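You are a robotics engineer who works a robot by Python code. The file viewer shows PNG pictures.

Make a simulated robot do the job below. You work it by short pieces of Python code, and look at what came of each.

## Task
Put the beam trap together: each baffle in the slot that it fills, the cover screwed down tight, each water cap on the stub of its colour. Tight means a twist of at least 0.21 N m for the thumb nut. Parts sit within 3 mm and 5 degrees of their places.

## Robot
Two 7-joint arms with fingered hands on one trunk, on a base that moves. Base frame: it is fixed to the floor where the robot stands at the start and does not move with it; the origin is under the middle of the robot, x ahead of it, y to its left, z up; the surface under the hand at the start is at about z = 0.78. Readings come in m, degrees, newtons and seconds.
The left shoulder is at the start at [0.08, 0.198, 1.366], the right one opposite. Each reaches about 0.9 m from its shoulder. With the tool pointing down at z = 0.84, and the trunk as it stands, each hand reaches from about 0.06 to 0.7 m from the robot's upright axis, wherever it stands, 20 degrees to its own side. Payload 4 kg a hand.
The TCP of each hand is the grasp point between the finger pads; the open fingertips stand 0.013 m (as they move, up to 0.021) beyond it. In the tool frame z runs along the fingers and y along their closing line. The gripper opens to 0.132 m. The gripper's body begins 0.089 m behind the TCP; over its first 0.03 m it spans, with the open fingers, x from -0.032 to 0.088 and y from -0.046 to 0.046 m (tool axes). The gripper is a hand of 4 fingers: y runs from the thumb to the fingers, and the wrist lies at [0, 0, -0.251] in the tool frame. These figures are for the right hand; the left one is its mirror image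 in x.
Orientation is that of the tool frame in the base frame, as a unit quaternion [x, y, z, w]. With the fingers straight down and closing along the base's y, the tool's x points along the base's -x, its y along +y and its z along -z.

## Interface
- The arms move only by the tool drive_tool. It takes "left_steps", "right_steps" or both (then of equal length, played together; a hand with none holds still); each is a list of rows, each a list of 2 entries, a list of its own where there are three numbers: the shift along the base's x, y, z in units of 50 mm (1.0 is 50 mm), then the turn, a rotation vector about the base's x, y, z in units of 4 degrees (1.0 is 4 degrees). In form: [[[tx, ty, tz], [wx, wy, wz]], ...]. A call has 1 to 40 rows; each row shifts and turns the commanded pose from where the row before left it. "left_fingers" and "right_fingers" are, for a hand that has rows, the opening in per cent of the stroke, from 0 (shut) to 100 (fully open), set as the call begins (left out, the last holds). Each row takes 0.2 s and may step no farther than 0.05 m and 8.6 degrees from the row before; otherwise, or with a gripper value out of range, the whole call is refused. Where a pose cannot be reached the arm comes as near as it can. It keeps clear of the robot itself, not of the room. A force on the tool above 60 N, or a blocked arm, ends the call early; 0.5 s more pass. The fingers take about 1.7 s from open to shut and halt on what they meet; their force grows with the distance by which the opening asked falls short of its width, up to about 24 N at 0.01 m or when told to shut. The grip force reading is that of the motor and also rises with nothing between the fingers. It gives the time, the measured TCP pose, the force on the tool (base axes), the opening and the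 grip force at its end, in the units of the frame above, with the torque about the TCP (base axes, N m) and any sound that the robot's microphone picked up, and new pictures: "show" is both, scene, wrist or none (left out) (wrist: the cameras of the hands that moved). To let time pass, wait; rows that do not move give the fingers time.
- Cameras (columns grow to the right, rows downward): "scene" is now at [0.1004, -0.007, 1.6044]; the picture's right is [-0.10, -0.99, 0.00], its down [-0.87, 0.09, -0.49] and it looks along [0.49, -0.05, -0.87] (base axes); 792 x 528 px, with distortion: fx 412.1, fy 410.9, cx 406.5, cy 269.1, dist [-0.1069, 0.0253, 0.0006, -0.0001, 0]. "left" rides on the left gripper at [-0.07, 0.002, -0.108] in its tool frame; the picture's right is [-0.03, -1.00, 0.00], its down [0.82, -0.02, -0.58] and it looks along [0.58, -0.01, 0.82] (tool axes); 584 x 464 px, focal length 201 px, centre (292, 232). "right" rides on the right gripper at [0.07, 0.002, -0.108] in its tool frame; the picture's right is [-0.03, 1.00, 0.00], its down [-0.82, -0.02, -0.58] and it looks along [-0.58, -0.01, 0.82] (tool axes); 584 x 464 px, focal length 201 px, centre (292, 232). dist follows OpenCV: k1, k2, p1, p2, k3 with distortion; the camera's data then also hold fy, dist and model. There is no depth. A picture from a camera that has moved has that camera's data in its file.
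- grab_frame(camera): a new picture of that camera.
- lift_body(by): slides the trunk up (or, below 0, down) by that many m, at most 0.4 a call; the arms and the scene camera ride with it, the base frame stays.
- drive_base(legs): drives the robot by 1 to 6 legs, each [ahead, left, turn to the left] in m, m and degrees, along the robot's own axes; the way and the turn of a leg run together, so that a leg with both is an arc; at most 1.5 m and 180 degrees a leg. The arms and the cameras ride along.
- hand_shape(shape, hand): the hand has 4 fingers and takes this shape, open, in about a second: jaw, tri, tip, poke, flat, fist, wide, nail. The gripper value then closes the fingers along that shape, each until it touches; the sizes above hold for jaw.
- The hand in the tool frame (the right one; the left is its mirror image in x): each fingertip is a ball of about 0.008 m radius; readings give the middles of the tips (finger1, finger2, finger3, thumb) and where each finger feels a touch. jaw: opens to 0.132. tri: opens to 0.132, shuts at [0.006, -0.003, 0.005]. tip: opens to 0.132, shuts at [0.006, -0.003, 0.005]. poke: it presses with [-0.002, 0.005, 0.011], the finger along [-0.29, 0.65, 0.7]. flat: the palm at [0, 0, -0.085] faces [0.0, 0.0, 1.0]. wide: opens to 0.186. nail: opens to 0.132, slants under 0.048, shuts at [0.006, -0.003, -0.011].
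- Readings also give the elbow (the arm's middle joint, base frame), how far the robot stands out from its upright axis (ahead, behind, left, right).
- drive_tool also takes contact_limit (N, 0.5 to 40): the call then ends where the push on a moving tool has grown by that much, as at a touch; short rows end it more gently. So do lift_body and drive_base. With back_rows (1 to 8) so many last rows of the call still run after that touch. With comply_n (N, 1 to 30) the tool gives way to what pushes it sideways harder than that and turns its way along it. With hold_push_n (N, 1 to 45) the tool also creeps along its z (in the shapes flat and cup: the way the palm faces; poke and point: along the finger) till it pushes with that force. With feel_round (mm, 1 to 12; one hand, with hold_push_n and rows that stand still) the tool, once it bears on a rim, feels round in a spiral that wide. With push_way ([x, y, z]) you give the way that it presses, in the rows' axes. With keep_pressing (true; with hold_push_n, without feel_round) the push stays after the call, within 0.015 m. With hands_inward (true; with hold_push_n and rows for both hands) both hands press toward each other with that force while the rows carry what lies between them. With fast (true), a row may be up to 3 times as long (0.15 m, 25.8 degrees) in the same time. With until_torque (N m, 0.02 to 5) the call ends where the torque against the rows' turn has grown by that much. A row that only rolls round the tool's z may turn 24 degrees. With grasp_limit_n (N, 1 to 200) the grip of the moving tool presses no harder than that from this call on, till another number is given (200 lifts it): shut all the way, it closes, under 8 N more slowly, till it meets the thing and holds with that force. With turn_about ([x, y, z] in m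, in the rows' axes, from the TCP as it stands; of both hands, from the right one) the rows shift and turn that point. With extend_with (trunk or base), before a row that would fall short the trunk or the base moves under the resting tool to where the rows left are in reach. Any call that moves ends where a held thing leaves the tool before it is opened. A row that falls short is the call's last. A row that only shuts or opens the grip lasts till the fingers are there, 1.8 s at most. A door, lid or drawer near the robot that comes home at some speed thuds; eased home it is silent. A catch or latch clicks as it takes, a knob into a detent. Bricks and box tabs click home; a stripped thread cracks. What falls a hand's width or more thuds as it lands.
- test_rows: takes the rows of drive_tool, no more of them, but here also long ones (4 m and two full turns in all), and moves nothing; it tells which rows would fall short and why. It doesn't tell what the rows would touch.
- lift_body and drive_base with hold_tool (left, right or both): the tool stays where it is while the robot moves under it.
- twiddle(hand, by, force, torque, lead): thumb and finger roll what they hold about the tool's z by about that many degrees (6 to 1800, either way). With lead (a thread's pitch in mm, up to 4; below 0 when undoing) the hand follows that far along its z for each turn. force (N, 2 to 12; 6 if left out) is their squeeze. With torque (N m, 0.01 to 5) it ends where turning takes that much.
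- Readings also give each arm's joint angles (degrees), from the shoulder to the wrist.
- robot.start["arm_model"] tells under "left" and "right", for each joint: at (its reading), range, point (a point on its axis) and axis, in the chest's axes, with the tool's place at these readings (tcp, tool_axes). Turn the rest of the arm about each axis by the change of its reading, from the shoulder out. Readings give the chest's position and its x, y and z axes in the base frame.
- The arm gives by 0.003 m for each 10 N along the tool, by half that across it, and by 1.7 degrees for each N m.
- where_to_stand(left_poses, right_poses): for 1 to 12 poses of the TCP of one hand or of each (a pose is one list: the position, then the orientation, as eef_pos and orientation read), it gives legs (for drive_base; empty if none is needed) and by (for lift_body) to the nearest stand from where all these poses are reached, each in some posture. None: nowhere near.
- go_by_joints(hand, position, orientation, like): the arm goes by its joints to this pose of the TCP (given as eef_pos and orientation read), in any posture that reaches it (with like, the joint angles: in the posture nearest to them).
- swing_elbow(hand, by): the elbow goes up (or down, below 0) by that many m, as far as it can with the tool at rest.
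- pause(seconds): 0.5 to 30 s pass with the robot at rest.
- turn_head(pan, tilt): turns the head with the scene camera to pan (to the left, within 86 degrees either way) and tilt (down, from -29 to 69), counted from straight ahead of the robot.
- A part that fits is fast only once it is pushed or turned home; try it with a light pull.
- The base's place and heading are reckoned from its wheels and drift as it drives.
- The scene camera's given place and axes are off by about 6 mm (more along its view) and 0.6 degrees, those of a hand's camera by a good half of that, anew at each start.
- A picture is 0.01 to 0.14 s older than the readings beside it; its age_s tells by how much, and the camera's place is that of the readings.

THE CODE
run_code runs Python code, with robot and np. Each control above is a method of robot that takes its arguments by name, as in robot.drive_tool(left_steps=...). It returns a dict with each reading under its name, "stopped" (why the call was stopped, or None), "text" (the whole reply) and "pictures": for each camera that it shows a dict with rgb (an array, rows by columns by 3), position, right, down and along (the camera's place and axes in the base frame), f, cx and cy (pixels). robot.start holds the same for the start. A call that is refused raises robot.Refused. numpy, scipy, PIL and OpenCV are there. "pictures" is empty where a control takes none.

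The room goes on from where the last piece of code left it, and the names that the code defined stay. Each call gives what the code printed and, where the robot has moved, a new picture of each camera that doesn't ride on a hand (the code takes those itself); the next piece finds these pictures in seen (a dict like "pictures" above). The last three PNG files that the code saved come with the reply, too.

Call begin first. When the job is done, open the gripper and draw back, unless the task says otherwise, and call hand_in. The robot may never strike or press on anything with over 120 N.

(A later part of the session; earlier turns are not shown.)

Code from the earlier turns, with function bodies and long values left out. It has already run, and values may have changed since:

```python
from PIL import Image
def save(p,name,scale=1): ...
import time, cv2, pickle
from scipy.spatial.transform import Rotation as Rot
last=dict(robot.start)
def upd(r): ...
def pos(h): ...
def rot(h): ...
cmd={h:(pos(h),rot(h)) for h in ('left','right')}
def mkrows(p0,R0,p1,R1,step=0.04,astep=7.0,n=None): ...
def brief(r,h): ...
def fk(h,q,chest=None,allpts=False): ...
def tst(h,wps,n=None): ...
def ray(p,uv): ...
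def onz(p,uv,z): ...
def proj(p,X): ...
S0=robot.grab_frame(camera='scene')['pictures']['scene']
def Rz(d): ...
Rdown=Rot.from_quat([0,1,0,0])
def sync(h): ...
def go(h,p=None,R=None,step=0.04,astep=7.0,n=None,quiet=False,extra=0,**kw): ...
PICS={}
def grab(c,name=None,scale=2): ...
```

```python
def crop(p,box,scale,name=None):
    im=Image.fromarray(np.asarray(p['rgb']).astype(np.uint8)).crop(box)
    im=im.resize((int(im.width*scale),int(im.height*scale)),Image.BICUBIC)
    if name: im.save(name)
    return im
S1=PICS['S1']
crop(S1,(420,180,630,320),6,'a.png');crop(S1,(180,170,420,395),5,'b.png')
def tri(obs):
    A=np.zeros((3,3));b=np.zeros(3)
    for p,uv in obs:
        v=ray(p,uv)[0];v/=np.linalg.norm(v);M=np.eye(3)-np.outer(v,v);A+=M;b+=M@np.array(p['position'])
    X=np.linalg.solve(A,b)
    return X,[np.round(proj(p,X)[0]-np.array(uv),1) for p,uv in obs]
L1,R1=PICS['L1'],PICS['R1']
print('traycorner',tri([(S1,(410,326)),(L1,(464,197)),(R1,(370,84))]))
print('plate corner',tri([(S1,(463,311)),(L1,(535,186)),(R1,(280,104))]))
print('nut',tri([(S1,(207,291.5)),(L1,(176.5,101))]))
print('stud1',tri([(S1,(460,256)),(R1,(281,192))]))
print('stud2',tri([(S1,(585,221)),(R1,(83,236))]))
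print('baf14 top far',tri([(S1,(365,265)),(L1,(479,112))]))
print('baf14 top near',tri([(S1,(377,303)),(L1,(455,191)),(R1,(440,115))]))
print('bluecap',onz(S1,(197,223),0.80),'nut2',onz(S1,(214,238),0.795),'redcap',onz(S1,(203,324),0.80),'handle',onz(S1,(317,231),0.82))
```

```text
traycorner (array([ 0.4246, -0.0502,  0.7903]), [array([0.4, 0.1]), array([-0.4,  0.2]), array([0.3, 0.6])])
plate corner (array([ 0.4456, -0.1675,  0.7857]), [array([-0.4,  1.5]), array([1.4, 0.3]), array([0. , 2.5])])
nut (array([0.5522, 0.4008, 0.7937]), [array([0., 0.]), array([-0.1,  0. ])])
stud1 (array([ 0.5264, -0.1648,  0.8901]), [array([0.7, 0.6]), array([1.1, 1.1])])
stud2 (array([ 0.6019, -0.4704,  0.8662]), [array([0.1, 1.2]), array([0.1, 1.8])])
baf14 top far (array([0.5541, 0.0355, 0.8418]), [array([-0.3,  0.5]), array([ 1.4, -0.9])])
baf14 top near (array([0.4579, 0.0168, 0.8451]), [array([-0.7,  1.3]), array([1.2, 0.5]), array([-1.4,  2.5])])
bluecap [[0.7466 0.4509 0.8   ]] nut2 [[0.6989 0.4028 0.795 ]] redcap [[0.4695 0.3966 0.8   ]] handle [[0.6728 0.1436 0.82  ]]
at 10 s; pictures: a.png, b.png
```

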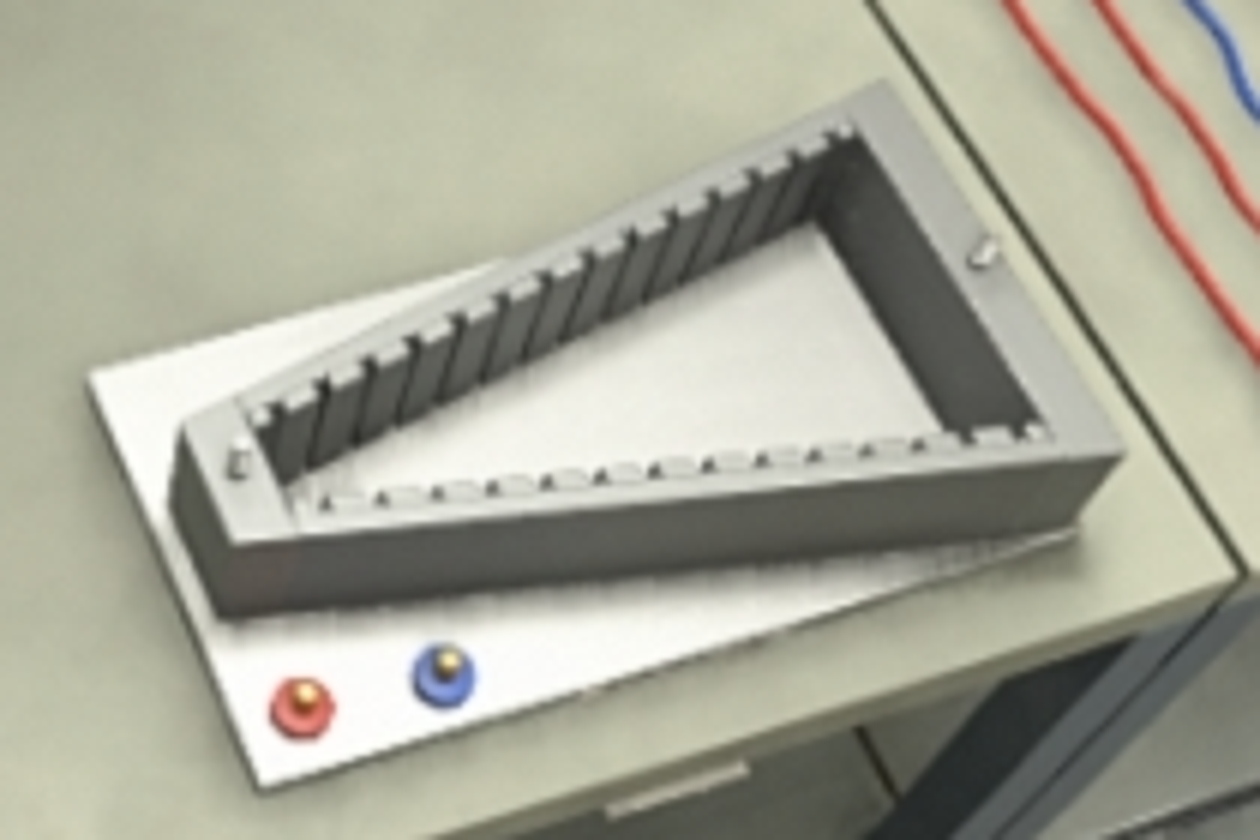

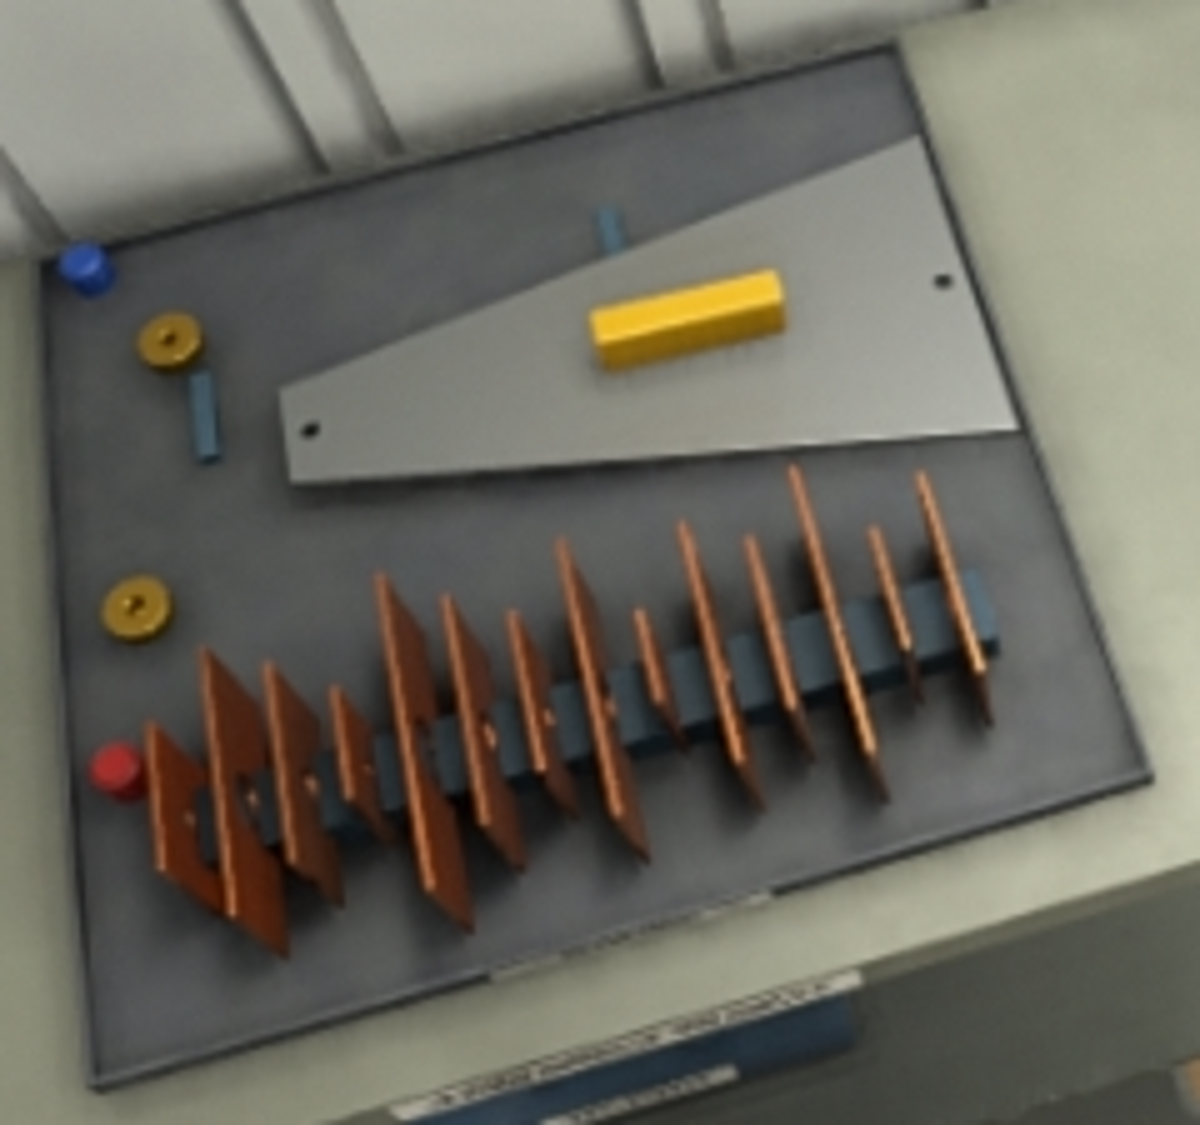

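```python
def tst2(h,wps):
    p,R=pos(h),rot(h);rows=[]
    for w in wps:
        if len(w)==2: p1,R1=np.array(w[0]),w[1]
        else: p1,R1=np.array(w),R
        rows+=mkrows(p,R,p1,R1,step=0.12,astep=30);p,R=p1,R1
    print(len(rows),end=' ')
    return robot.test_rows(**{h+'_steps':rows[:40]})['text'].split('\n')[0]
RL=Rz(180)*Rdown
pre=[([0.45,0.45,0.97],Rz(110)*Rdown),([0.45,0.45,0.95],RL)]
print(tst2('left',pre+[[0.445,0.62,0.95],[0.445,0.62,0.83],[0.445,0.62,0.95],[0.43,0.2,0.95],[0.43,-0.23,0.95],[0.43,-0.23,0.84]]))
print(tst2('left',pre+[[0.445,0.66,0.95],[0.445,0.66,0.83],[0.445,0.66,0.95],[0.43,0.2,0.95],[0.43,-0.28,0.95],[0.43,-0.28,0.84]]))
print(tst2('left',pre+[[0.50,0.62,0.95],[0.50,0.62,0.83],[0.50,0.62,0.95],[0.48,0.2,0.95],[0.48,-0.23,0.95],[0.48,-0.23,0.84]]))
print(tst2('left',pre+[[0.43,0.2,0.95],[0.43,0.2,0.83],[0.43,0.2,1.0]]))
```

```text
19 every row is in reach
20 left hand would fall short: row 9, 20 (row 9: the arm is stretched; short by 0.017 m and 0.0 degrees; the last pose is in reach with the trunk moved by -0.05 m; with extend_with the robot looks for a place from which the rows are in reach)
19 left hand would fall short: row 9 (row 9: the arm is stretched; short by 0.031 m and 0.0 degrees; another posture of the arm reaches the last pose; with extend_with the robot looks for a place from which the rows are in reach)
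12 every row is in reach
at 10 s; pictures: scene
```

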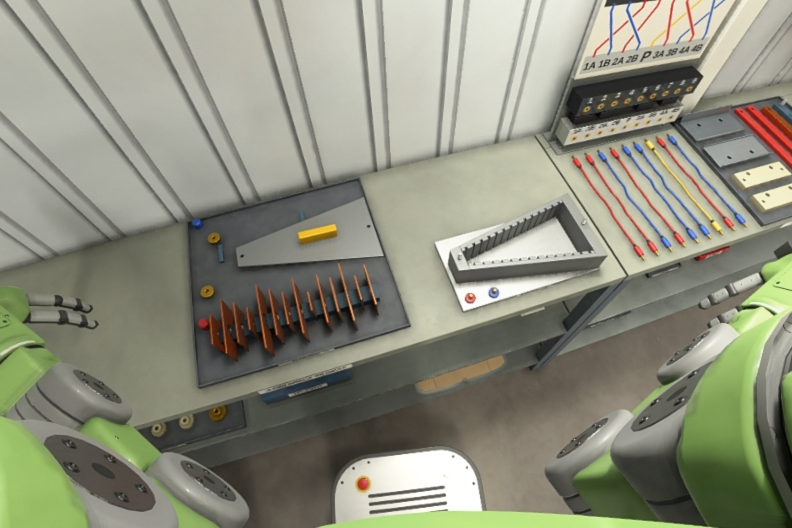

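```python
r=upd(robot.turn_head(pan=-70,tilt=60));PICS['S2']=r['pictures']['scene'];save(PICS['S2'],'a.png',1.3)
r=upd(robot.turn_head(pan=-25,tilt=69));PICS['S3']=r['pictures']['scene'];save(PICS['S3'],'b.png',1.3)
save(grab('right','R2'),'c.png',1.5)
print(tri([(S1,(362.5,484)),(PICS['R1'],(0,0))])[0])
for z in (0.2,0.25,0.3,0.35,0.4): print(z,onz(S1,(410,447),z),onz(S1,(333,500),z),onz(S1,(484,500),z))
print('leg',onz(S1,(536,370),0.0))
```

```text
[ 0.2836 -0.0169  1.1955]
0.2 [[ 0.24   -0.0336  0.2   ]] [[0.1073 0.219  0.2   ]] [[ 0.0582 -0.2428  0.2   ]]
0.25 [[ 0.2351 -0.0327  0.25  ]] [[0.1071 0.211  0.25  ]] [[ 0.0598 -0.2345  0.25  ]]
0.3 [[ 0.2302 -0.0318  0.3   ]] [[0.1068 0.203  0.3   ]] [[ 0.0613 -0.2262  0.3   ]]
0.35 [[ 0.2253 -0.0308  0.35  ]] [[0.1066 0.1949 0.35  ]] [[ 0.0628 -0.2179  0.35  ]]
0.4 [[ 0.2204 -0.0299  0.4   ]] [[0.1064 0.1869 0.4   ]] [[ 0.0643 -0.2096  0.4   ]]
leg [[ 0.4913 -0.5709  0.    ]]
at 13 s; pictures: scene, a.png, b.png, c.png
```

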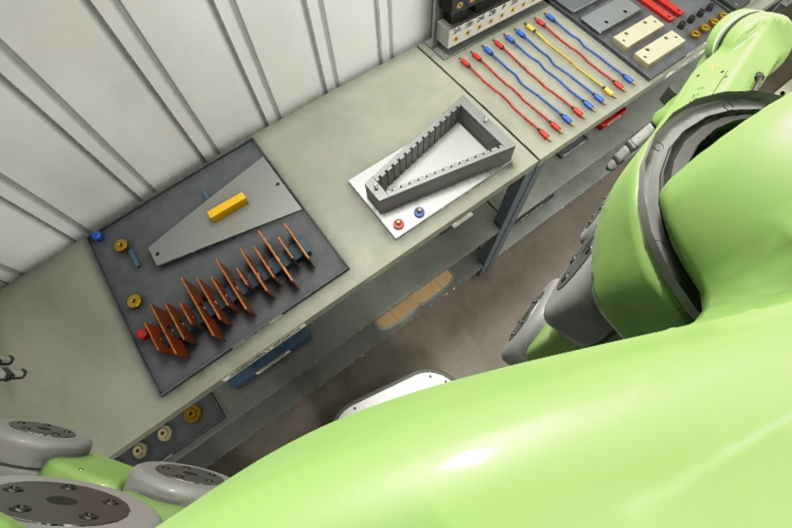

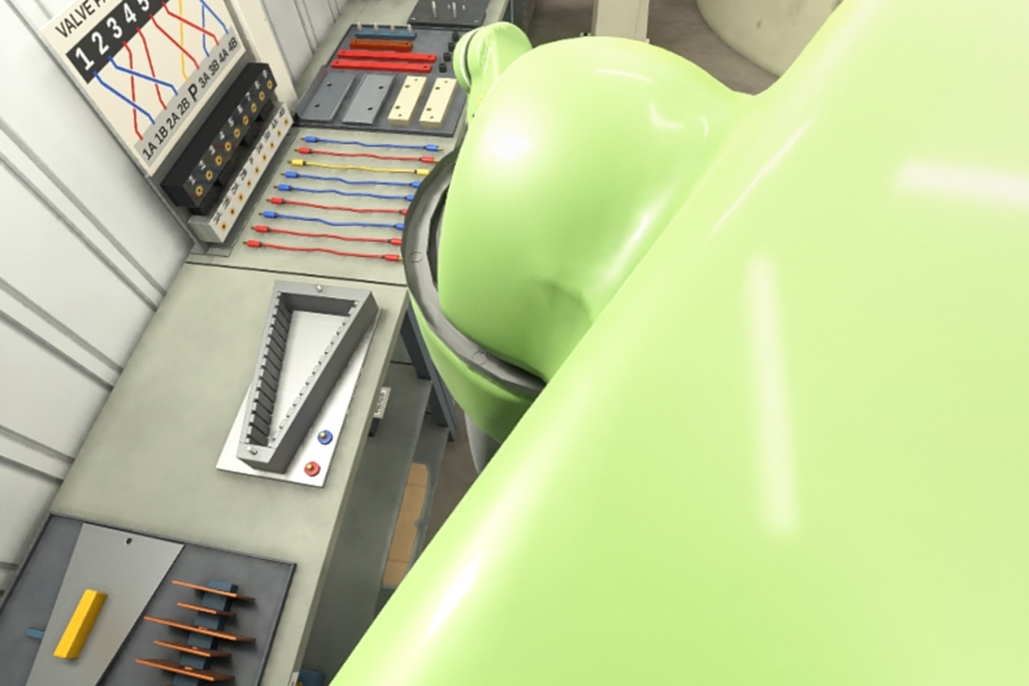

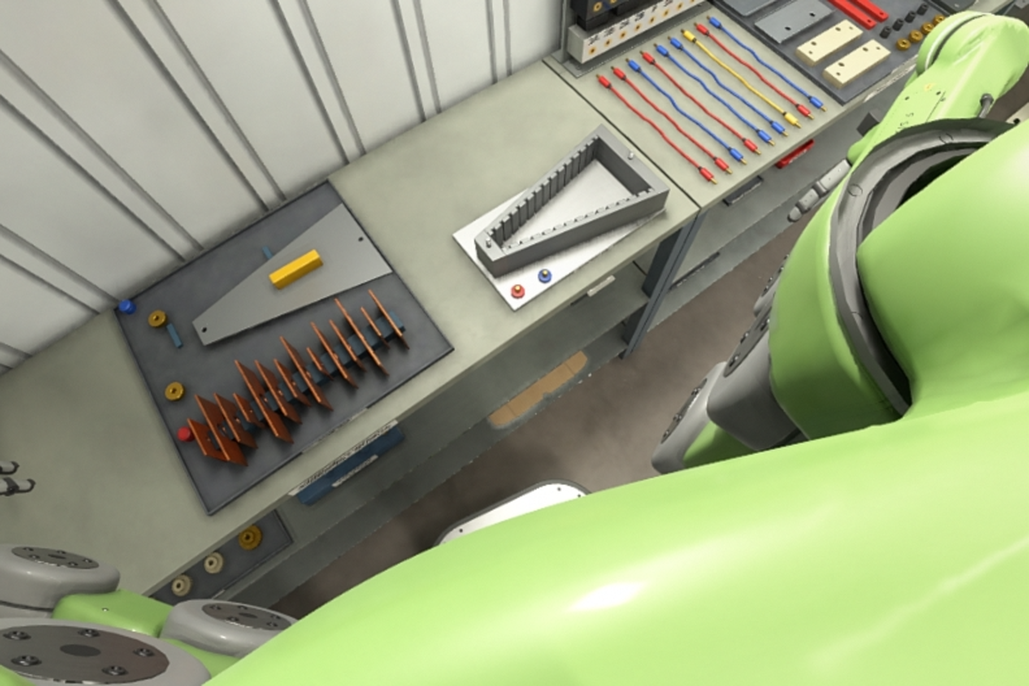

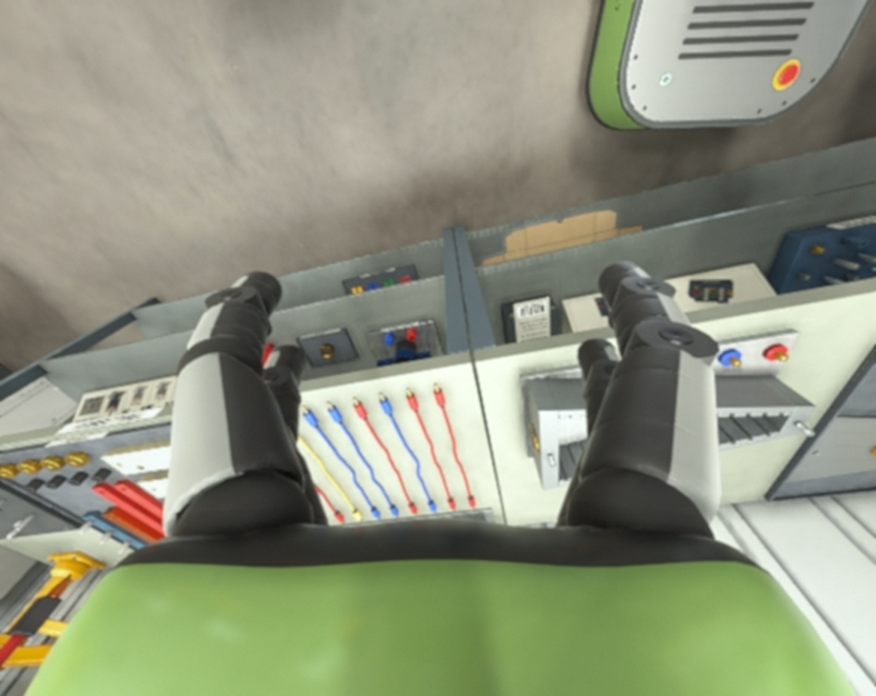

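```python
print('cabinet',onz(L1,(460,232),0.0),onz(L1,(508,226),0.0))
upd(robot.turn_head(pan=10,tilt=60))
r=upd(robot.drive_base(legs=[[0,0,11.8],[0,-0.36,0],[0.06,0,0]]))
print(r['text'])
sync('left');sync('right')
```

```text
cabinet [[-0.19   -0.9114  0.    ]] [[-0.1336 -1.2057  0.    ]]
t: 18.7
left_eef_pos: [0.3973, 0.2969, 0.9988]
left_orientation: [-0.353, 0.936, 0.001, -0.002]
left_wrist_force: [0.8, -1.1, 0.0]
left_moment: [0.02, -0.01, 0.01]
left_finger_gap: 0.1321
left_gripper_force: 0.0
left_shape: jaw
left_fingertips: [[-0.0184, 0.0745, 0.0042], [0.0174, 0.0735, 0.0049], [0.0179, -0.0734, 0.0051], [-0.0178, -0.0737, 0.0046]]
left_joint angles: [51.7, 4.0, 70.4, 32.5, 129.1, 135.8, -162.8]
left_elbow: [0.2542, 0.0247, 1.1956]
right_eef_pos: [0.5545, -0.892, 1.0021]
right_orientation: [-0.101, 0.995, 0.0, -0.002]
right_wrist_force: [-0.4, 0.2, 0.4]
right_moment: [0.03, -0.03, -0.01]
right_finger_gap: 0.1321
right_gripper_force: 0.1
right_shape: jaw
right_fingertips: [[0.0181, 0.0737, 0.005], [-0.0183, 0.0733, 0.0052], [-0.0179, -0.0743, 0.0054], [0.0175, -0.074, 0.0042]]
right_joint angles: [62.6, 0.4, 73.0, 34.8, 127.0, 138.7, -25.6]
right_elbow: [0.3612, -0.658, 1.1931]
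trunk travel left (down, up): [-0.785, 0.055]
robot x, y, heading: [0.1338, -0.3493, 11.6]
stands out: [0.473, 0.275, 0.664, 0.701]
chest position: [0.1405, -0.3452, 1.3762]
chest axes: [[0.9798, 0.1998, -0.0047], [-0.1998, 0.9798, 0.0004], [0.0047, 0.0006, 1.0]]
head pan, tilt: [10.0, 59.9]
at 19 s; pictures: scene
```

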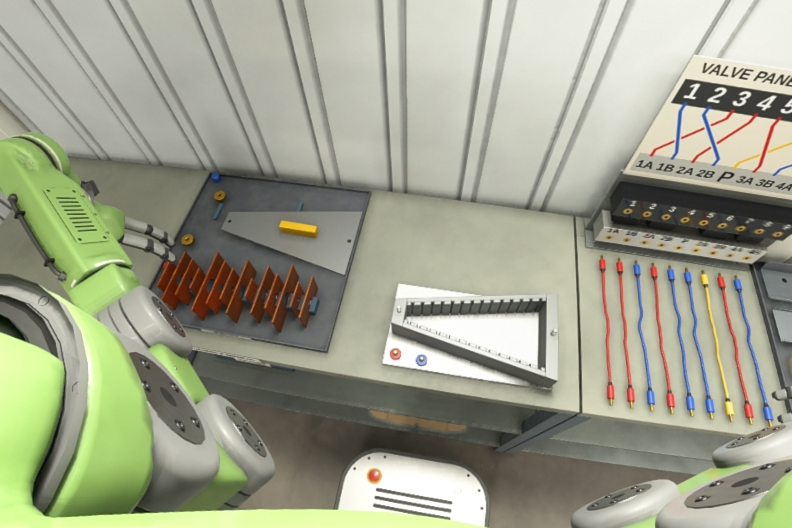

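```python
TH=11.8
eu=np.array([np.cos(np.radians(TH)),np.sin(np.radians(TH)),0]);ev=np.array([-eu[1],eu[0],0]);ez=np.array([0,0,1.])
def U(u,v,z): return u*eu+v*ev+z*ez
def toU(X): X=np.array(X,float); return np.stack([X@eu,X@ev,X@ez],-1)
RN=Rz(180+TH)*Rdown
print(toU(pos('left')))
print(tst2('left',[(U(0.5,0.1,0.98),Rz(120)*Rdown),(U(0.52,0.1,0.96),RN)]))
go('left',U(0.5,0.1,0.98),Rz(120)*Rdown,astep=8)
go('left',U(0.52,0.1,0.96),RN,astep=8)
print(last['left_joint angles'])
save(grab('left','L2'),'a.png',2)
go('left',U(0.52,-0.42,0.96))
print(last['left_joint angles'])
save(grab('left','L3'),'b.png',2)
```

```text
[0.4496 0.2094 0.9988]
6 every row is in reach
left t 21.9 pos [0.466, 0.2007, 0.9787] q [0.866, -0.499, -0.002, -0.002] F [0.4, 0.0, 0.2] M [-0.01, 0.04, 0.02] gap 0.1321 gf 0.1 stop None
left t 24.2 pos [0.4857, 0.2068, 0.9588] q [0.995, 0.104, -0.003, -0.002] F [-0.2, 0.3, -0.2] M [-0.02, 0.03, -0.01] gap 0.1321 gf 0.1 stop None
[36.1, 9.1, 37.2, 68.8, 113.9, 154.5, -11.5]
!! t: 27.3
left_eef_pos: [0.5887, -0.3084, 0.9578]
left_orientation: [0.995, 0.103, -0.006, -0.002]
left_wrist_force: [-0.7, 0.1, -0.5]
left_moment: [0.0, -0.01, 0.0]
left_finger_gap: 0.1321
left_gripper_force: 0.1
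left_shape: jaw
left_fingertips: [[-0.0184, 0.0745, 0.0042], [0.0174, 0.0735, 0.0049], [0.0179, -0.0734, 0.0051], [-0.0178, -0.0737, 0.0046]]
left_joint angles: [-33.7, 12.3, 22.0, 82.6, 108.7, 160.8, 52.7]
left_elbow: [0.3215, -0.1993, 1.1044]
right_eef_pos: [0.5513, -0.8931, 1.0032]
right_orientation: [-0.101, 0.995, 0.0, -0.001]
right_wrist_force: [0.8, -0.2, 0.5]
right_moment: [0.0
left t 27.3 pos [0.5887, -0.3084, 0.9578] q [0.995, 0.103, -0.006, -0.002] F [-0.7, 0.1, -0.5] M [0.0, -0.01, 0.0] gap 0.1321 gf 0.1 stop None
[-33.7, 12.3, 22.0, 82.6, 108.7, 160.8, 52.7]
at 27 s; pictures: scene, a.png, b.png
```

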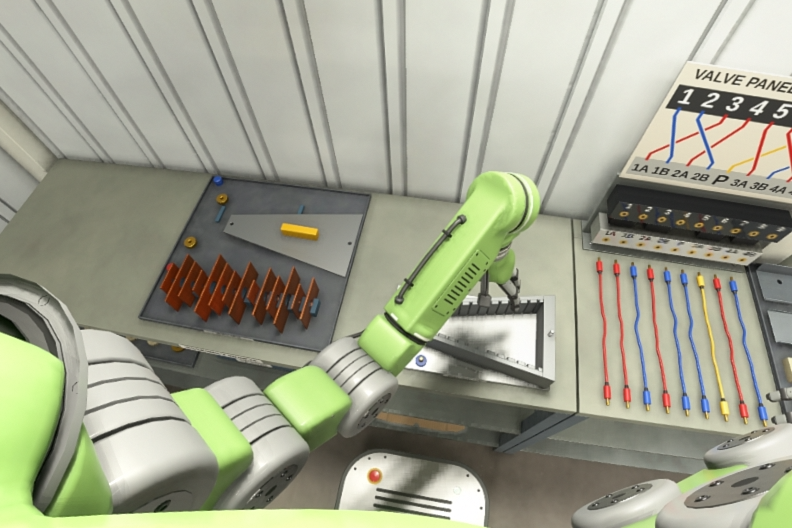

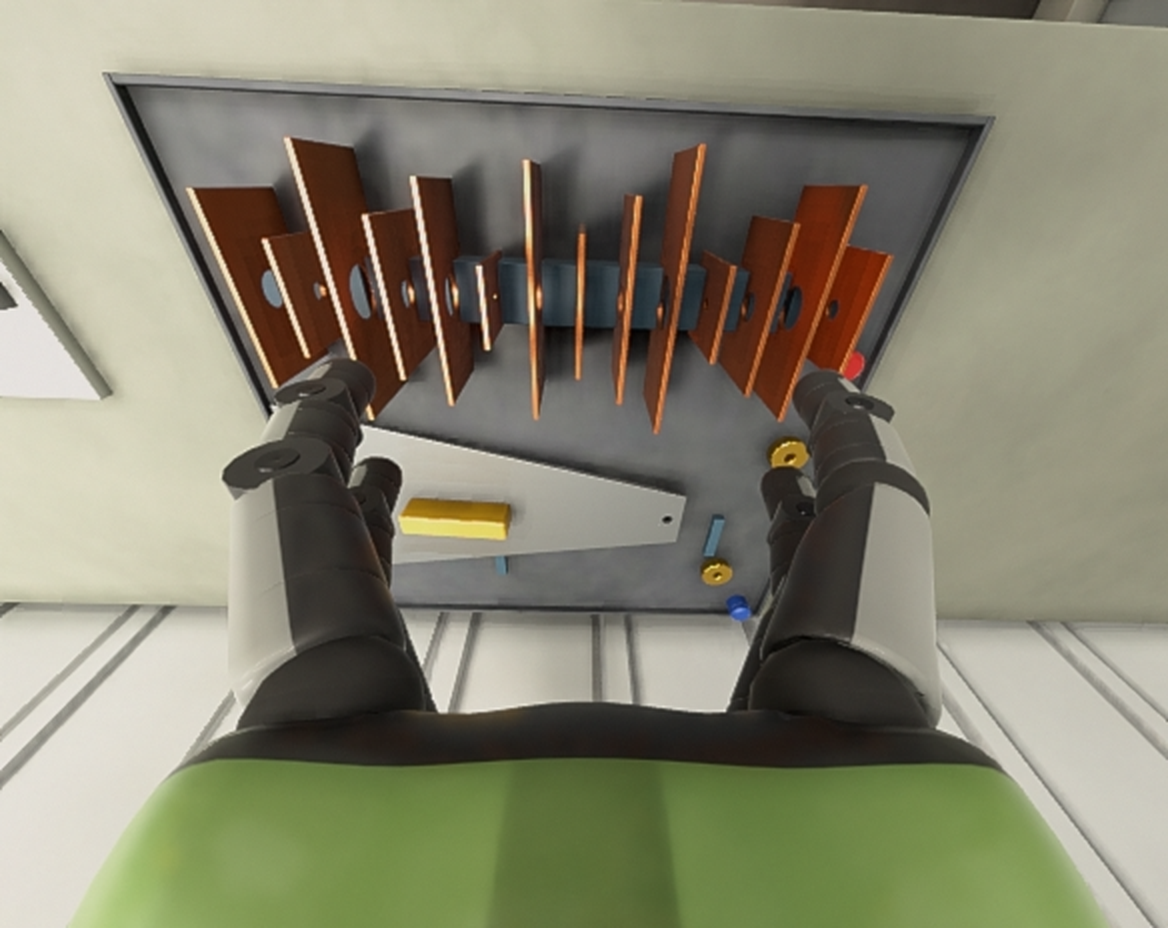

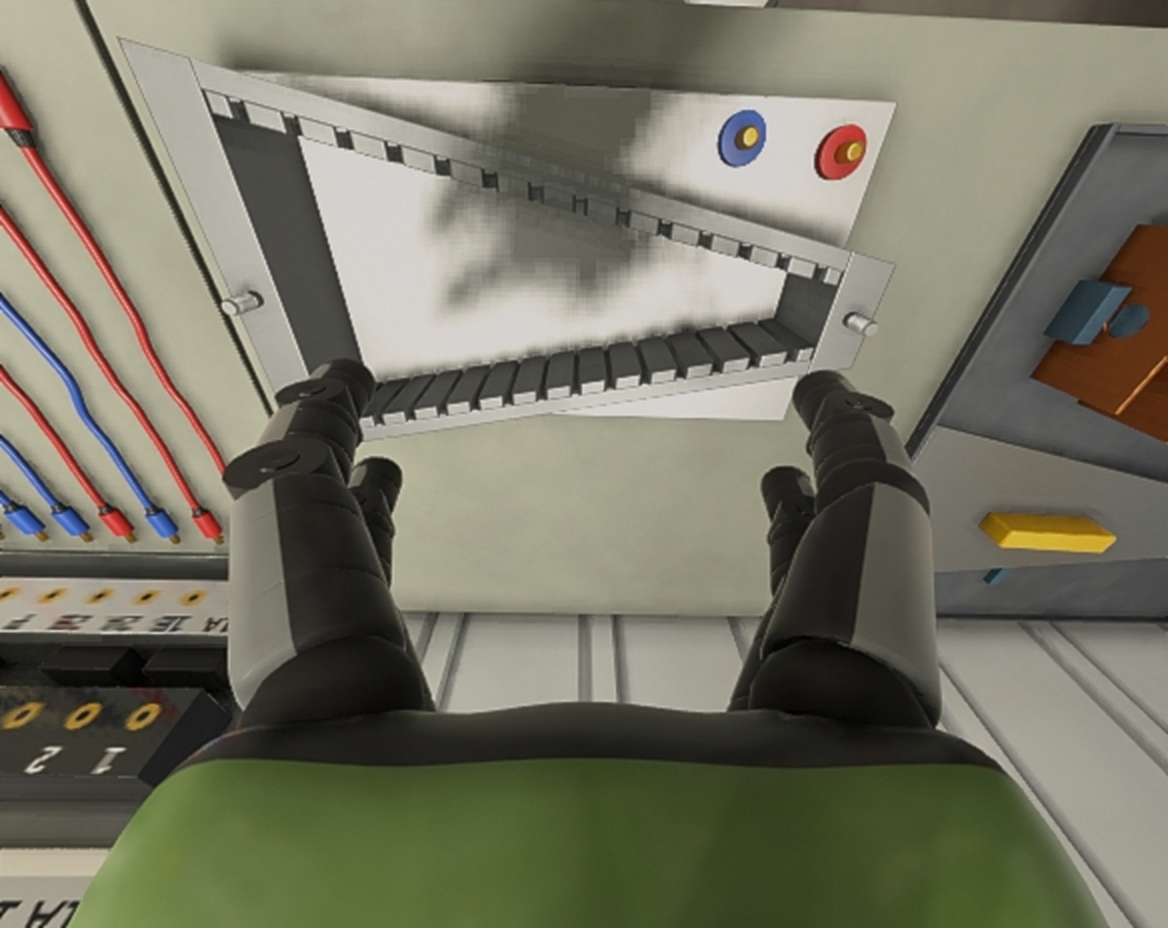

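```python
print('aim',U(0.52,-0.42,0.96))
for i in range(5):
    r=upd(robot.pause(seconds=0.5))
    print(r['t'],r['left_eef_pos'],r['left_orientation'],r['chest position'],r['chest axes'][2],r['left_joint angles'],r['robot x, y, heading'],r['left_wrist_force'])
```

```text
aim [ 0.5949 -0.3048  0.96  ]
27.8 [0.5892, -0.3088, 0.9579] [0.995, 0.103, -0.005, -0.002] [0.1388, -0.3487, 1.3871] [0.0023, -0.0018, 1.0] [-33.7, 12.3, 22.0, 82.6, 108.8, 160.7, 52.8] [0.1334, -0.3494, 11.6] [-0.3, 1.0, 0.1]
28.3 [0.5888, -0.3084, 0.958] [0.995, 0.103, -0.005, -0.001] [0.1384, -0.3482, 1.3871] [0.0021, -0.0014, 1.0] [-33.7, 12.3, 22.0, 82.6, 108.8, 160.8, 52.7] [0.1334, -0.3494, 11.6] [0.3, -0.1, 0.3]
28.8 [0.5888, -0.3083, 0.958] [0.995, 0.103, -0.005, -0.001] [0.1384, -0.3481, 1.3871] [0.002, -0.0014, 1.0] [-33.7, 12.3, 22.0, 82.6, 108.8, 160.8, 52.7] [0.1334, -0.3494, 11.6] [-0.3, 0.0, 0.2]
29.4 [0.5889, -0.3084, 0.958] [0.995, 0.103, -0.005, -0.002] [0.1385, -0.3482, 1.3871] [0.0021, -0.0014, 1.0] [-33.7, 12.3, 22.0, 82.6, 108.8, 160.8, 52.7] [0.1334, -0.3494, 11.6] [-0.5, 0.7, -0.2]
29.9 [0.5888, -0.3084, 0.958] [0.995, 0.103, -0.005, -0.001] [0.1385, -0.3482, 1.3871] [0.0021, -0.0014, 1.0] [-33.7, 12.3, 22.0, 82.6, 108.8, 160.8, 52.7] [0.1334, -0.3494, 11.6] [-0.1, 0.0, 0.2]
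at 30 s; pictures: scene
```

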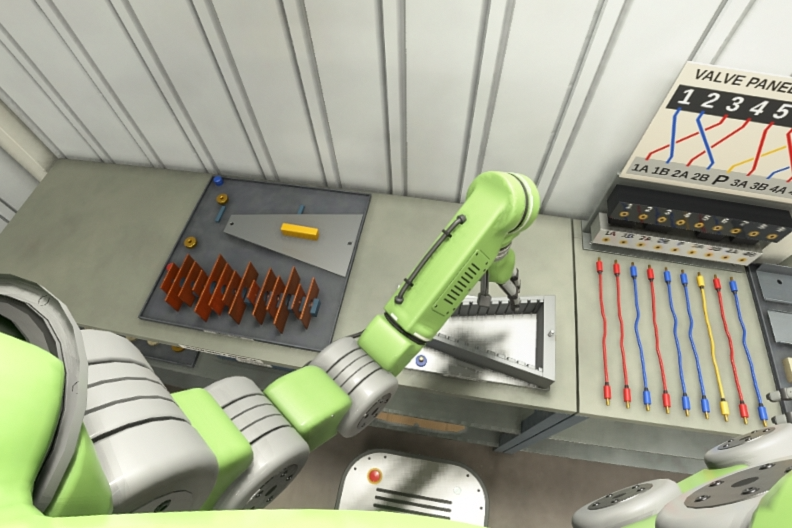

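```python
Z=[[0,0,0],[0,0,0]]
def drive(h,rows,**kw):
    if 'fingers' in kw: kw[h+'_fingers']=kw.pop('fingers')
    r=upd(robot.drive_tool(**{h+'_steps':rows},**kw))
    for l in r['text'].split('\n'):
        k=l.split(':')[0]
        if not (k.startswith('left_') or k.startswith('right_') or k in('t','trunk travel left (down, up)','robot x, y, heading','stands out','chest position','chest axes','head pan, tilt') or 'joints allow a turn' in k): print('   >>',l)
    return r
def st(h='left',tag=''):
    p=toU(pos(h))*1000; e=(rot(h)*RN.inv()).as_rotvec(degrees=True)
    print(tag,h,'t',last['t'],'uvz',np.round(p,1),'rot',np.round(toU(e),2),'F',np.round(toU(last[h+'_wrist_force']),1),'M',np.round(toU(last[h+'_moment']),2),'gap',last[h+'_finger_gap'],'gf',last[h+'_gripper_force'],'stop',last['stopped'])
def go(h,p=None,R=None,step=0.04,astep=7.0,fine=0,tol=0.0004,quiet=False,extra=0,**kw):
    p=pos(h) if p is None else np.array(p,float)
    R=rot(h) if R is None else R
    rows=mkrows(pos(h),rot(h),p,R,step,astep)+[Z]*extra
    while rows:
        r=drive(h,rows[:40],**kw); rows=rows[40:]
        if r['stopped']: break
    for i in range(fine):
        if r['stopped']: break
        upd(robot.pause(seconds=0.5))
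        if np.linalg.norm(pos(h)-p)<tol and (R*rot(h).inv()).magnitude()<np.radians(0.25): break
        r=drive(h,mkrows(pos(h),rot(h),p,R,0.01,2)+[Z])
    if not quiet: st(h)
    return r
def shot(name,c='left',settle=0.6):
    if settle: upd(robot.pause(seconds=settle))
    r=robot.grab_frame(camera=c);p=r['pictures'][c]
    h=c if c!='scene' else 'left'
    p['tcp']=pos(h);p['q']=np.array(last[h+'_orientation']);p['cam']=c;p['tips']=np.array(last[h+'_fingertips']);p['joints']=last[h+'_joint angles']
    PICS[name]=p
    return p
shot('T0')
go('left',U(0.50,-0.32,0.93),RN,fine=1);shot('T1')
go('left',U(0.50,-0.52,0.93),RN,fine=1);shot('T2')
go('left',U(0.50,-0.42,0.93),RN,fine=1);shot('T3')
for i,n in enumerate(['T1','T2','T3']): save(PICS[n],'abc'[i]+'.png',2)
```

```text
left t 32.6 uvz [ 500.7 -320.8  927.9] rot [-0.01 -0.11 -0.09] F [-0.5  0.7  0.3] M [ 0.02 -0.   -0.02] gap 0.1321 gf 0.1 stop None
 left t 35.9 uvz [ 499.3 -519.5  929.7] rot [ 0.11 -0.01 -0.21] F [0.2 0.5 0.3] M [ 0.02  0.01 -0.01] gap 0.1321 gf 0.0 stop None
 left t 38.9 uvz [ 501.4 -418.9  930.7] rot [ 0.11 -0.01  0.37] F [0.  0.1 0.2] M [ 0.02 -0.   -0.01] gap 0.1321 gf 0.0 stop None
at 39 s; pictures: scene, a.png, b.png, c.png
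```

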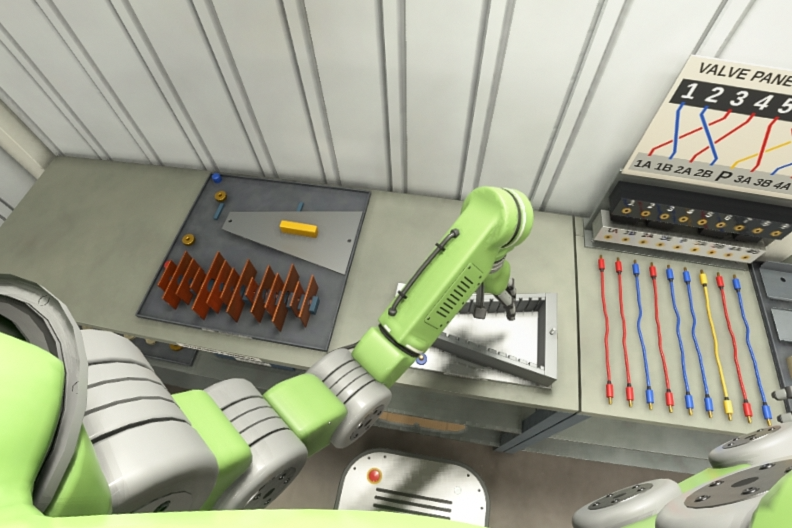

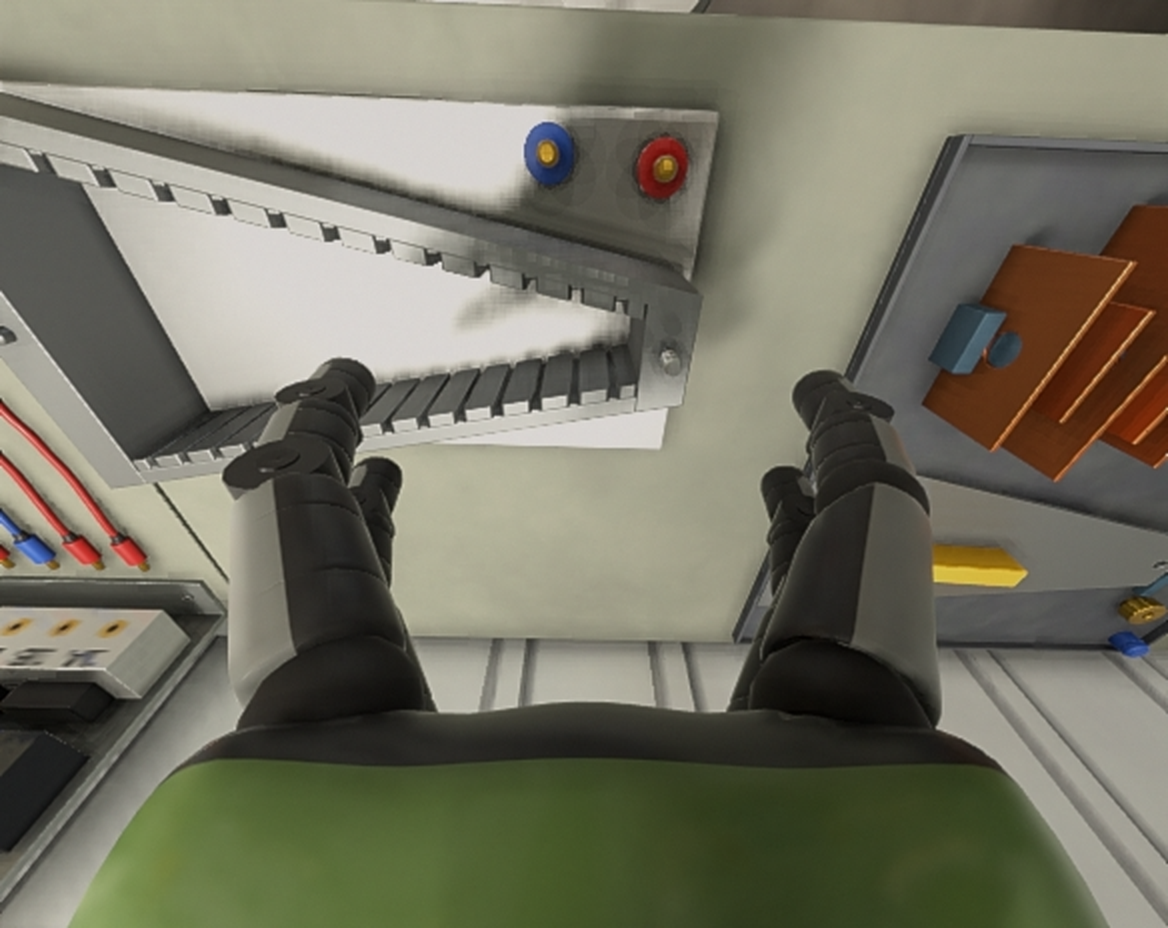

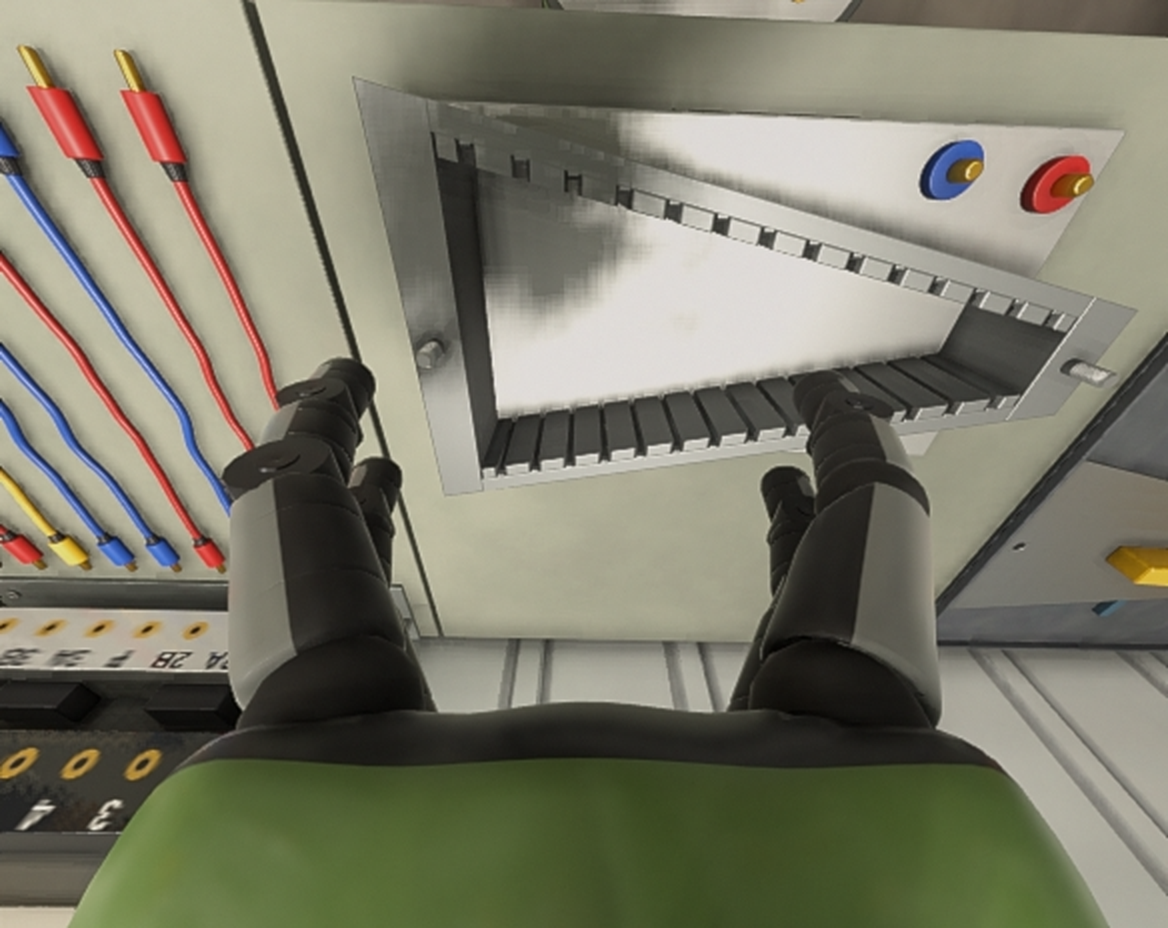

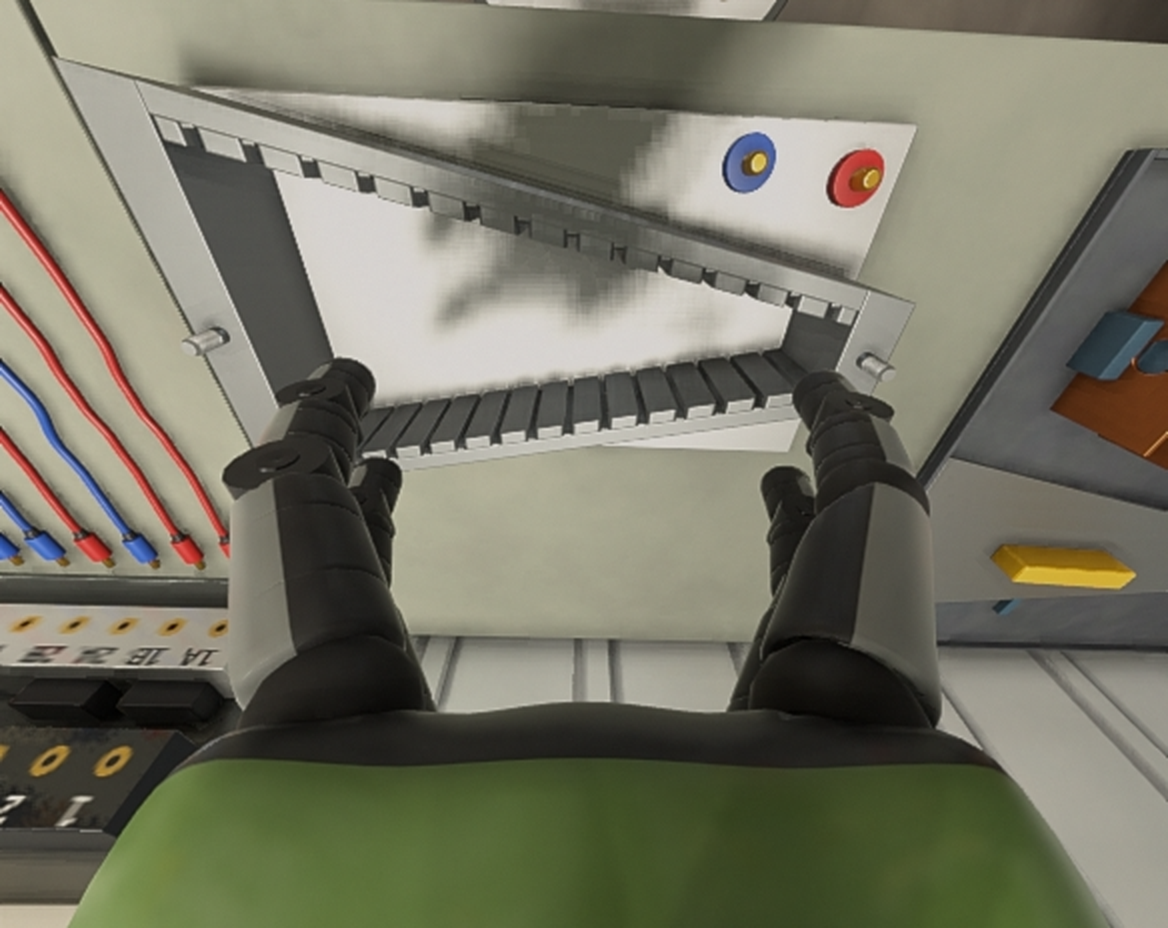

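```python
P=PICS
def h2(u,v): return ((u+0.5)/2-0.5,(v+0.5)/2-0.5)
def T(name,obs):
    X,res=tri([(P[k],h2(*uv)) for k,uv in obs.items()]);print(name,np.round(toU(X)*1000,1),[tuple(r) for r in res]);return X
T('wide near corner',dict(L3=(119,38),T2=(354,76),T3=(54,57)))
T('narrow near',dict(L3=(896,264),T1=(701,295),T2=(1137,309),T3=(914,304)))
T('narrow far',dict(T1=(682,405),T2=(1051,416),L3=(849,368)))
T('wide far',dict(T1=(113,488),T2=(445,495)))
T('stud narrow top',dict(L3=(871,328),T1=(671,364),T2=(1106,379),T3=(886,372)))
T('stud wide top',dict(L3=(229,307),T2=(426,357),T3=(190,347)))
T('blue stub top',dict(L3=(750,136),T1=(547,153),T2=(972,170),T3=(758,161)))
T('red stub top',dict(L3=(854,151),T1=(667,167),T2=(1084,184),T3=(871,178)))
T('plate corner',dict(L3=(897,102),T1=(718,112),T2=(1125,130),T3=(917,125)))
def ortho(p,z,u0,u1,v0,v1,res=0.0004,interp=cv2.INTER_CUBIC):
    us=np.arange(u1,u0,-res);vs=np.arange(v1,v0,-res)
    uu,vv=np.meshgrid(us,vs,indexing='ij')
    X=uu[...,None]*eu+vv[...,None]*ev+z*ez
    px=proj(p,X.reshape(-1,3)).reshape(uu.shape+(2,)).astype(np.float32)
    return cv2.remap(np.asarray(p['rgb']).astype(np.uint8),px[...,0],px[...,1],interp)
```

```text
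wide near corner [ 402.4 -600.7  850.3] [(np.float64(-0.9), np.float64(-2.3)), (np.float64(0.0), np.float64(1.0)), (np.float64(0.8), np.float64(1.4))]
narrow near [ 471.  -272.   851.1] [(np.float64(-0.2), np.float64(-0.9)), (np.float64(0.1), np.float64(1.2)), (np.float64(-0.0), np.float64(0.3)), (np.float64(0.2), np.float64(-0.4))]
narrow far [ 525.3 -271.3  849.1] [(np.float64(-0.2), np.float64(1.1)), (np.float64(-0.2), np.float64(-0.7)), (np.float64(0.4), np.float64(-0.3))]
wide far [ 587.9 -603.3  848.1] [(np.float64(0.0), np.float64(0.2)), (np.float64(0.0), np.float64(-0.1))]
stud narrow top [ 496.6 -284.   868.5] [(np.float64(-0.7), np.float64(-1.3)), (np.float64(0.5), np.float64(2.1)), (np.float64(0.9), np.float64(-0.4)), (np.float64(-0.2), np.float64(-0.1))]
stud wide top [ 494.1 -589.2  869.5] [(np.float64(-0.0), np.float64(-1.6)), (np.float64(-0.3), np.float64(1.3)), (np.float64(0.3), np.float64(0.4))]
blue stub top [ 421.1 -341.1  806.6] [(np.float64(0.3), np.float64(-0.8)), (np.float64(-0.0), np.float64(0.2)), (np.float64(-0.1), np.float64(-0.0)), (np.float64(-0.1), np.float64(0.7))]
red stub top [ 425.4 -286.5  808.1] [(np.float64(0.7), np.float64(-1.1)), (np.float64(-0.3), np.float64(0.9)), (np.float64(-0.6), np.float64(0.3)), (np.float64(0.1), np.float64(0.0))]
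plate corner [ 403.8 -262.4  788.8] [(np.float64(0.3), np.float64(-0.9)), (np.float64(-0.1), np.float64(0.7)), (np.float64(-0.2), np.float64(0.3)), (np.float64(0.1), np.float64(-0.1))]
at 39 s; pictures: none, as the robot has not moved
```

```python
def gray(im): return cv2.cvtColor(np.asarray(im).astype(np.uint8),cv2.COLOR_RGB2GRAY).astype(np.float32)
def eccshift(A,B):
    W=np.eye(2,3,dtype=np.float32)
    cc,W=cv2.findTransformECC(gray(A),gray(B),W,cv2.MOTION_TRANSLATION,(3,100,1e-6),None,3)
    return W[:,2],cc
ref=shot('n0')
def cmp(p,ref):
    A=ortho(ref,0.85,0.42,0.52,-0.53,-0.30);B=ortho(p,0.85,0.42,0.52,-0.53,-0.30)
    s,cc=eccshift(A,B); return np.round(-s[::-1]*0.4,2)
st()
seq=[(0,0,0),(0,0,0),(0,0,0),(1,0,0),(1,0,0),(-1,0,0),(-1,0,0),(0,1,0),(0,1,0),(0,-1,0),(0,-1,0),(0,0,1),(0,0,-1)]
for d in seq:
    dd=U(*d)/1000
    drive('left',[[list(dd/0.05),[0,0,0]],Z])
    p=shot('n1');print(d,'read',np.round(toU(pos('left'))*1000,1),np.round(toU((rot('left')*RN.inv()).as_rotvec(degrees=True)),2),'cam',np.round(toU(p['position'])*1000,1),p['along'],'img err',cmp(p,ref))
```

```text
left t 40.1 uvz [ 501.4 -419.   930.6] rot [ 0.11 -0.01  0.37] F [0.1 0.9 0.4] M [-0.   -0.01  0.  ] gap 0.1321 gf 0.1 stop None
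(0, 0, 0) read [ 501.4 -419.   930.6] [ 0.11 -0.01  0.37] cam [ 430.6 -422.  1039.8] [ 0.5604  0.1362 -0.8169] img err [0.02 0.01]
(0, 0, 0) read [ 501.4 -419.   930.6] [ 0.11 -0.01  0.37] cam [ 430.6 -422.  1039.8] [ 0.5604  0.1362 -0.8169] img err [0.02 0.01]
(0, 0, 0) read [ 501.4 -419.   930.6] [ 0.11 -0.01  0.37] cam [ 430.6 -422.  1039.8] [ 0.5604  0.1361 -0.8169] img err [0.02 0.01]
(1, 0, 0) read [ 503.  -417.5  929.7] [ 0.11 -0.01  0.37] cam [ 431.8 -422.  1039.3] [ 0.5602  0.1362 -0.8171] img err [ 0.34 -0.75]
(1, 0, 0) read [ 504.3 -415.8  931.4] [ 0.11 -0.01  0.37] cam [ 434.7 -421.  1039.8] [ 0.5591  0.1357 -0.8179] img err [ 1.4  -0.01]
(-1, 0, 0) read [ 504.3 -416.   931.6] [ 0.11 -0.01  0.37] cam [ 434.7 -421.2 1040. ] [ 0.5591  0.1357 -0.8179] img err [ 1.44 -0.06]
(-1, 0, 0) read [ 502.9 -416.7  931.6] [ 0.11 -0.01  0.37] cam [ 432.7 -420.  1039.6] [ 0.5587  0.1363 -0.8181] img err [0.41 0.92]
(0, 1, 0) read [ 501.3 -414.9  930.8] [ 0.11 -0.01  0.37] cam [ 431.2 -420.3 1039.1] [ 0.5586  0.1353 -0.8183] img err [-0.85 -0.39]
(0, 1, 0) read [ 502.7 -414.   932.6] [ 0.11 -0.01  0.37] cam [ 433.2 -418.9 1039.4] [ 0.5602  0.1362 -0.8171] img err [0.99 0.21]
(0, -1, 0) read [ 502.9 -415.5  931.5] [ 0.11 -0.01  0.37] cam [ 433.9 -420.2 1039.6] [ 0.5599  0.1362 -0.8173] img err [1.68 0.11]
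(0, -1, 0) read [ 502.7 -415.7  931.7] [ 0.11 -0.01  0.37] cam [ 433.8 -420.5 1039.9] [ 0.5599  0.1363 -0.8173] img err [1.63 0.06]
(0, 0, 1) read [ 503.2 -416.2  931.8] [ 0.11 -0.01  0.37] cam [ 431.2 -421.9 1039.1] [ 0.5588  0.1373 -0.8179] img err [-1.17 -1.18]
(0, 0, -1) read [ 502.  -416.6  930.7] [ 0.11 -0.01  0.37] cam [ 432.5 -420.9 1039.9] [ 0.5605  0.1358 -0.8169] img err [ 0.72 -0.05]
at 55 s; pictures: scene
```

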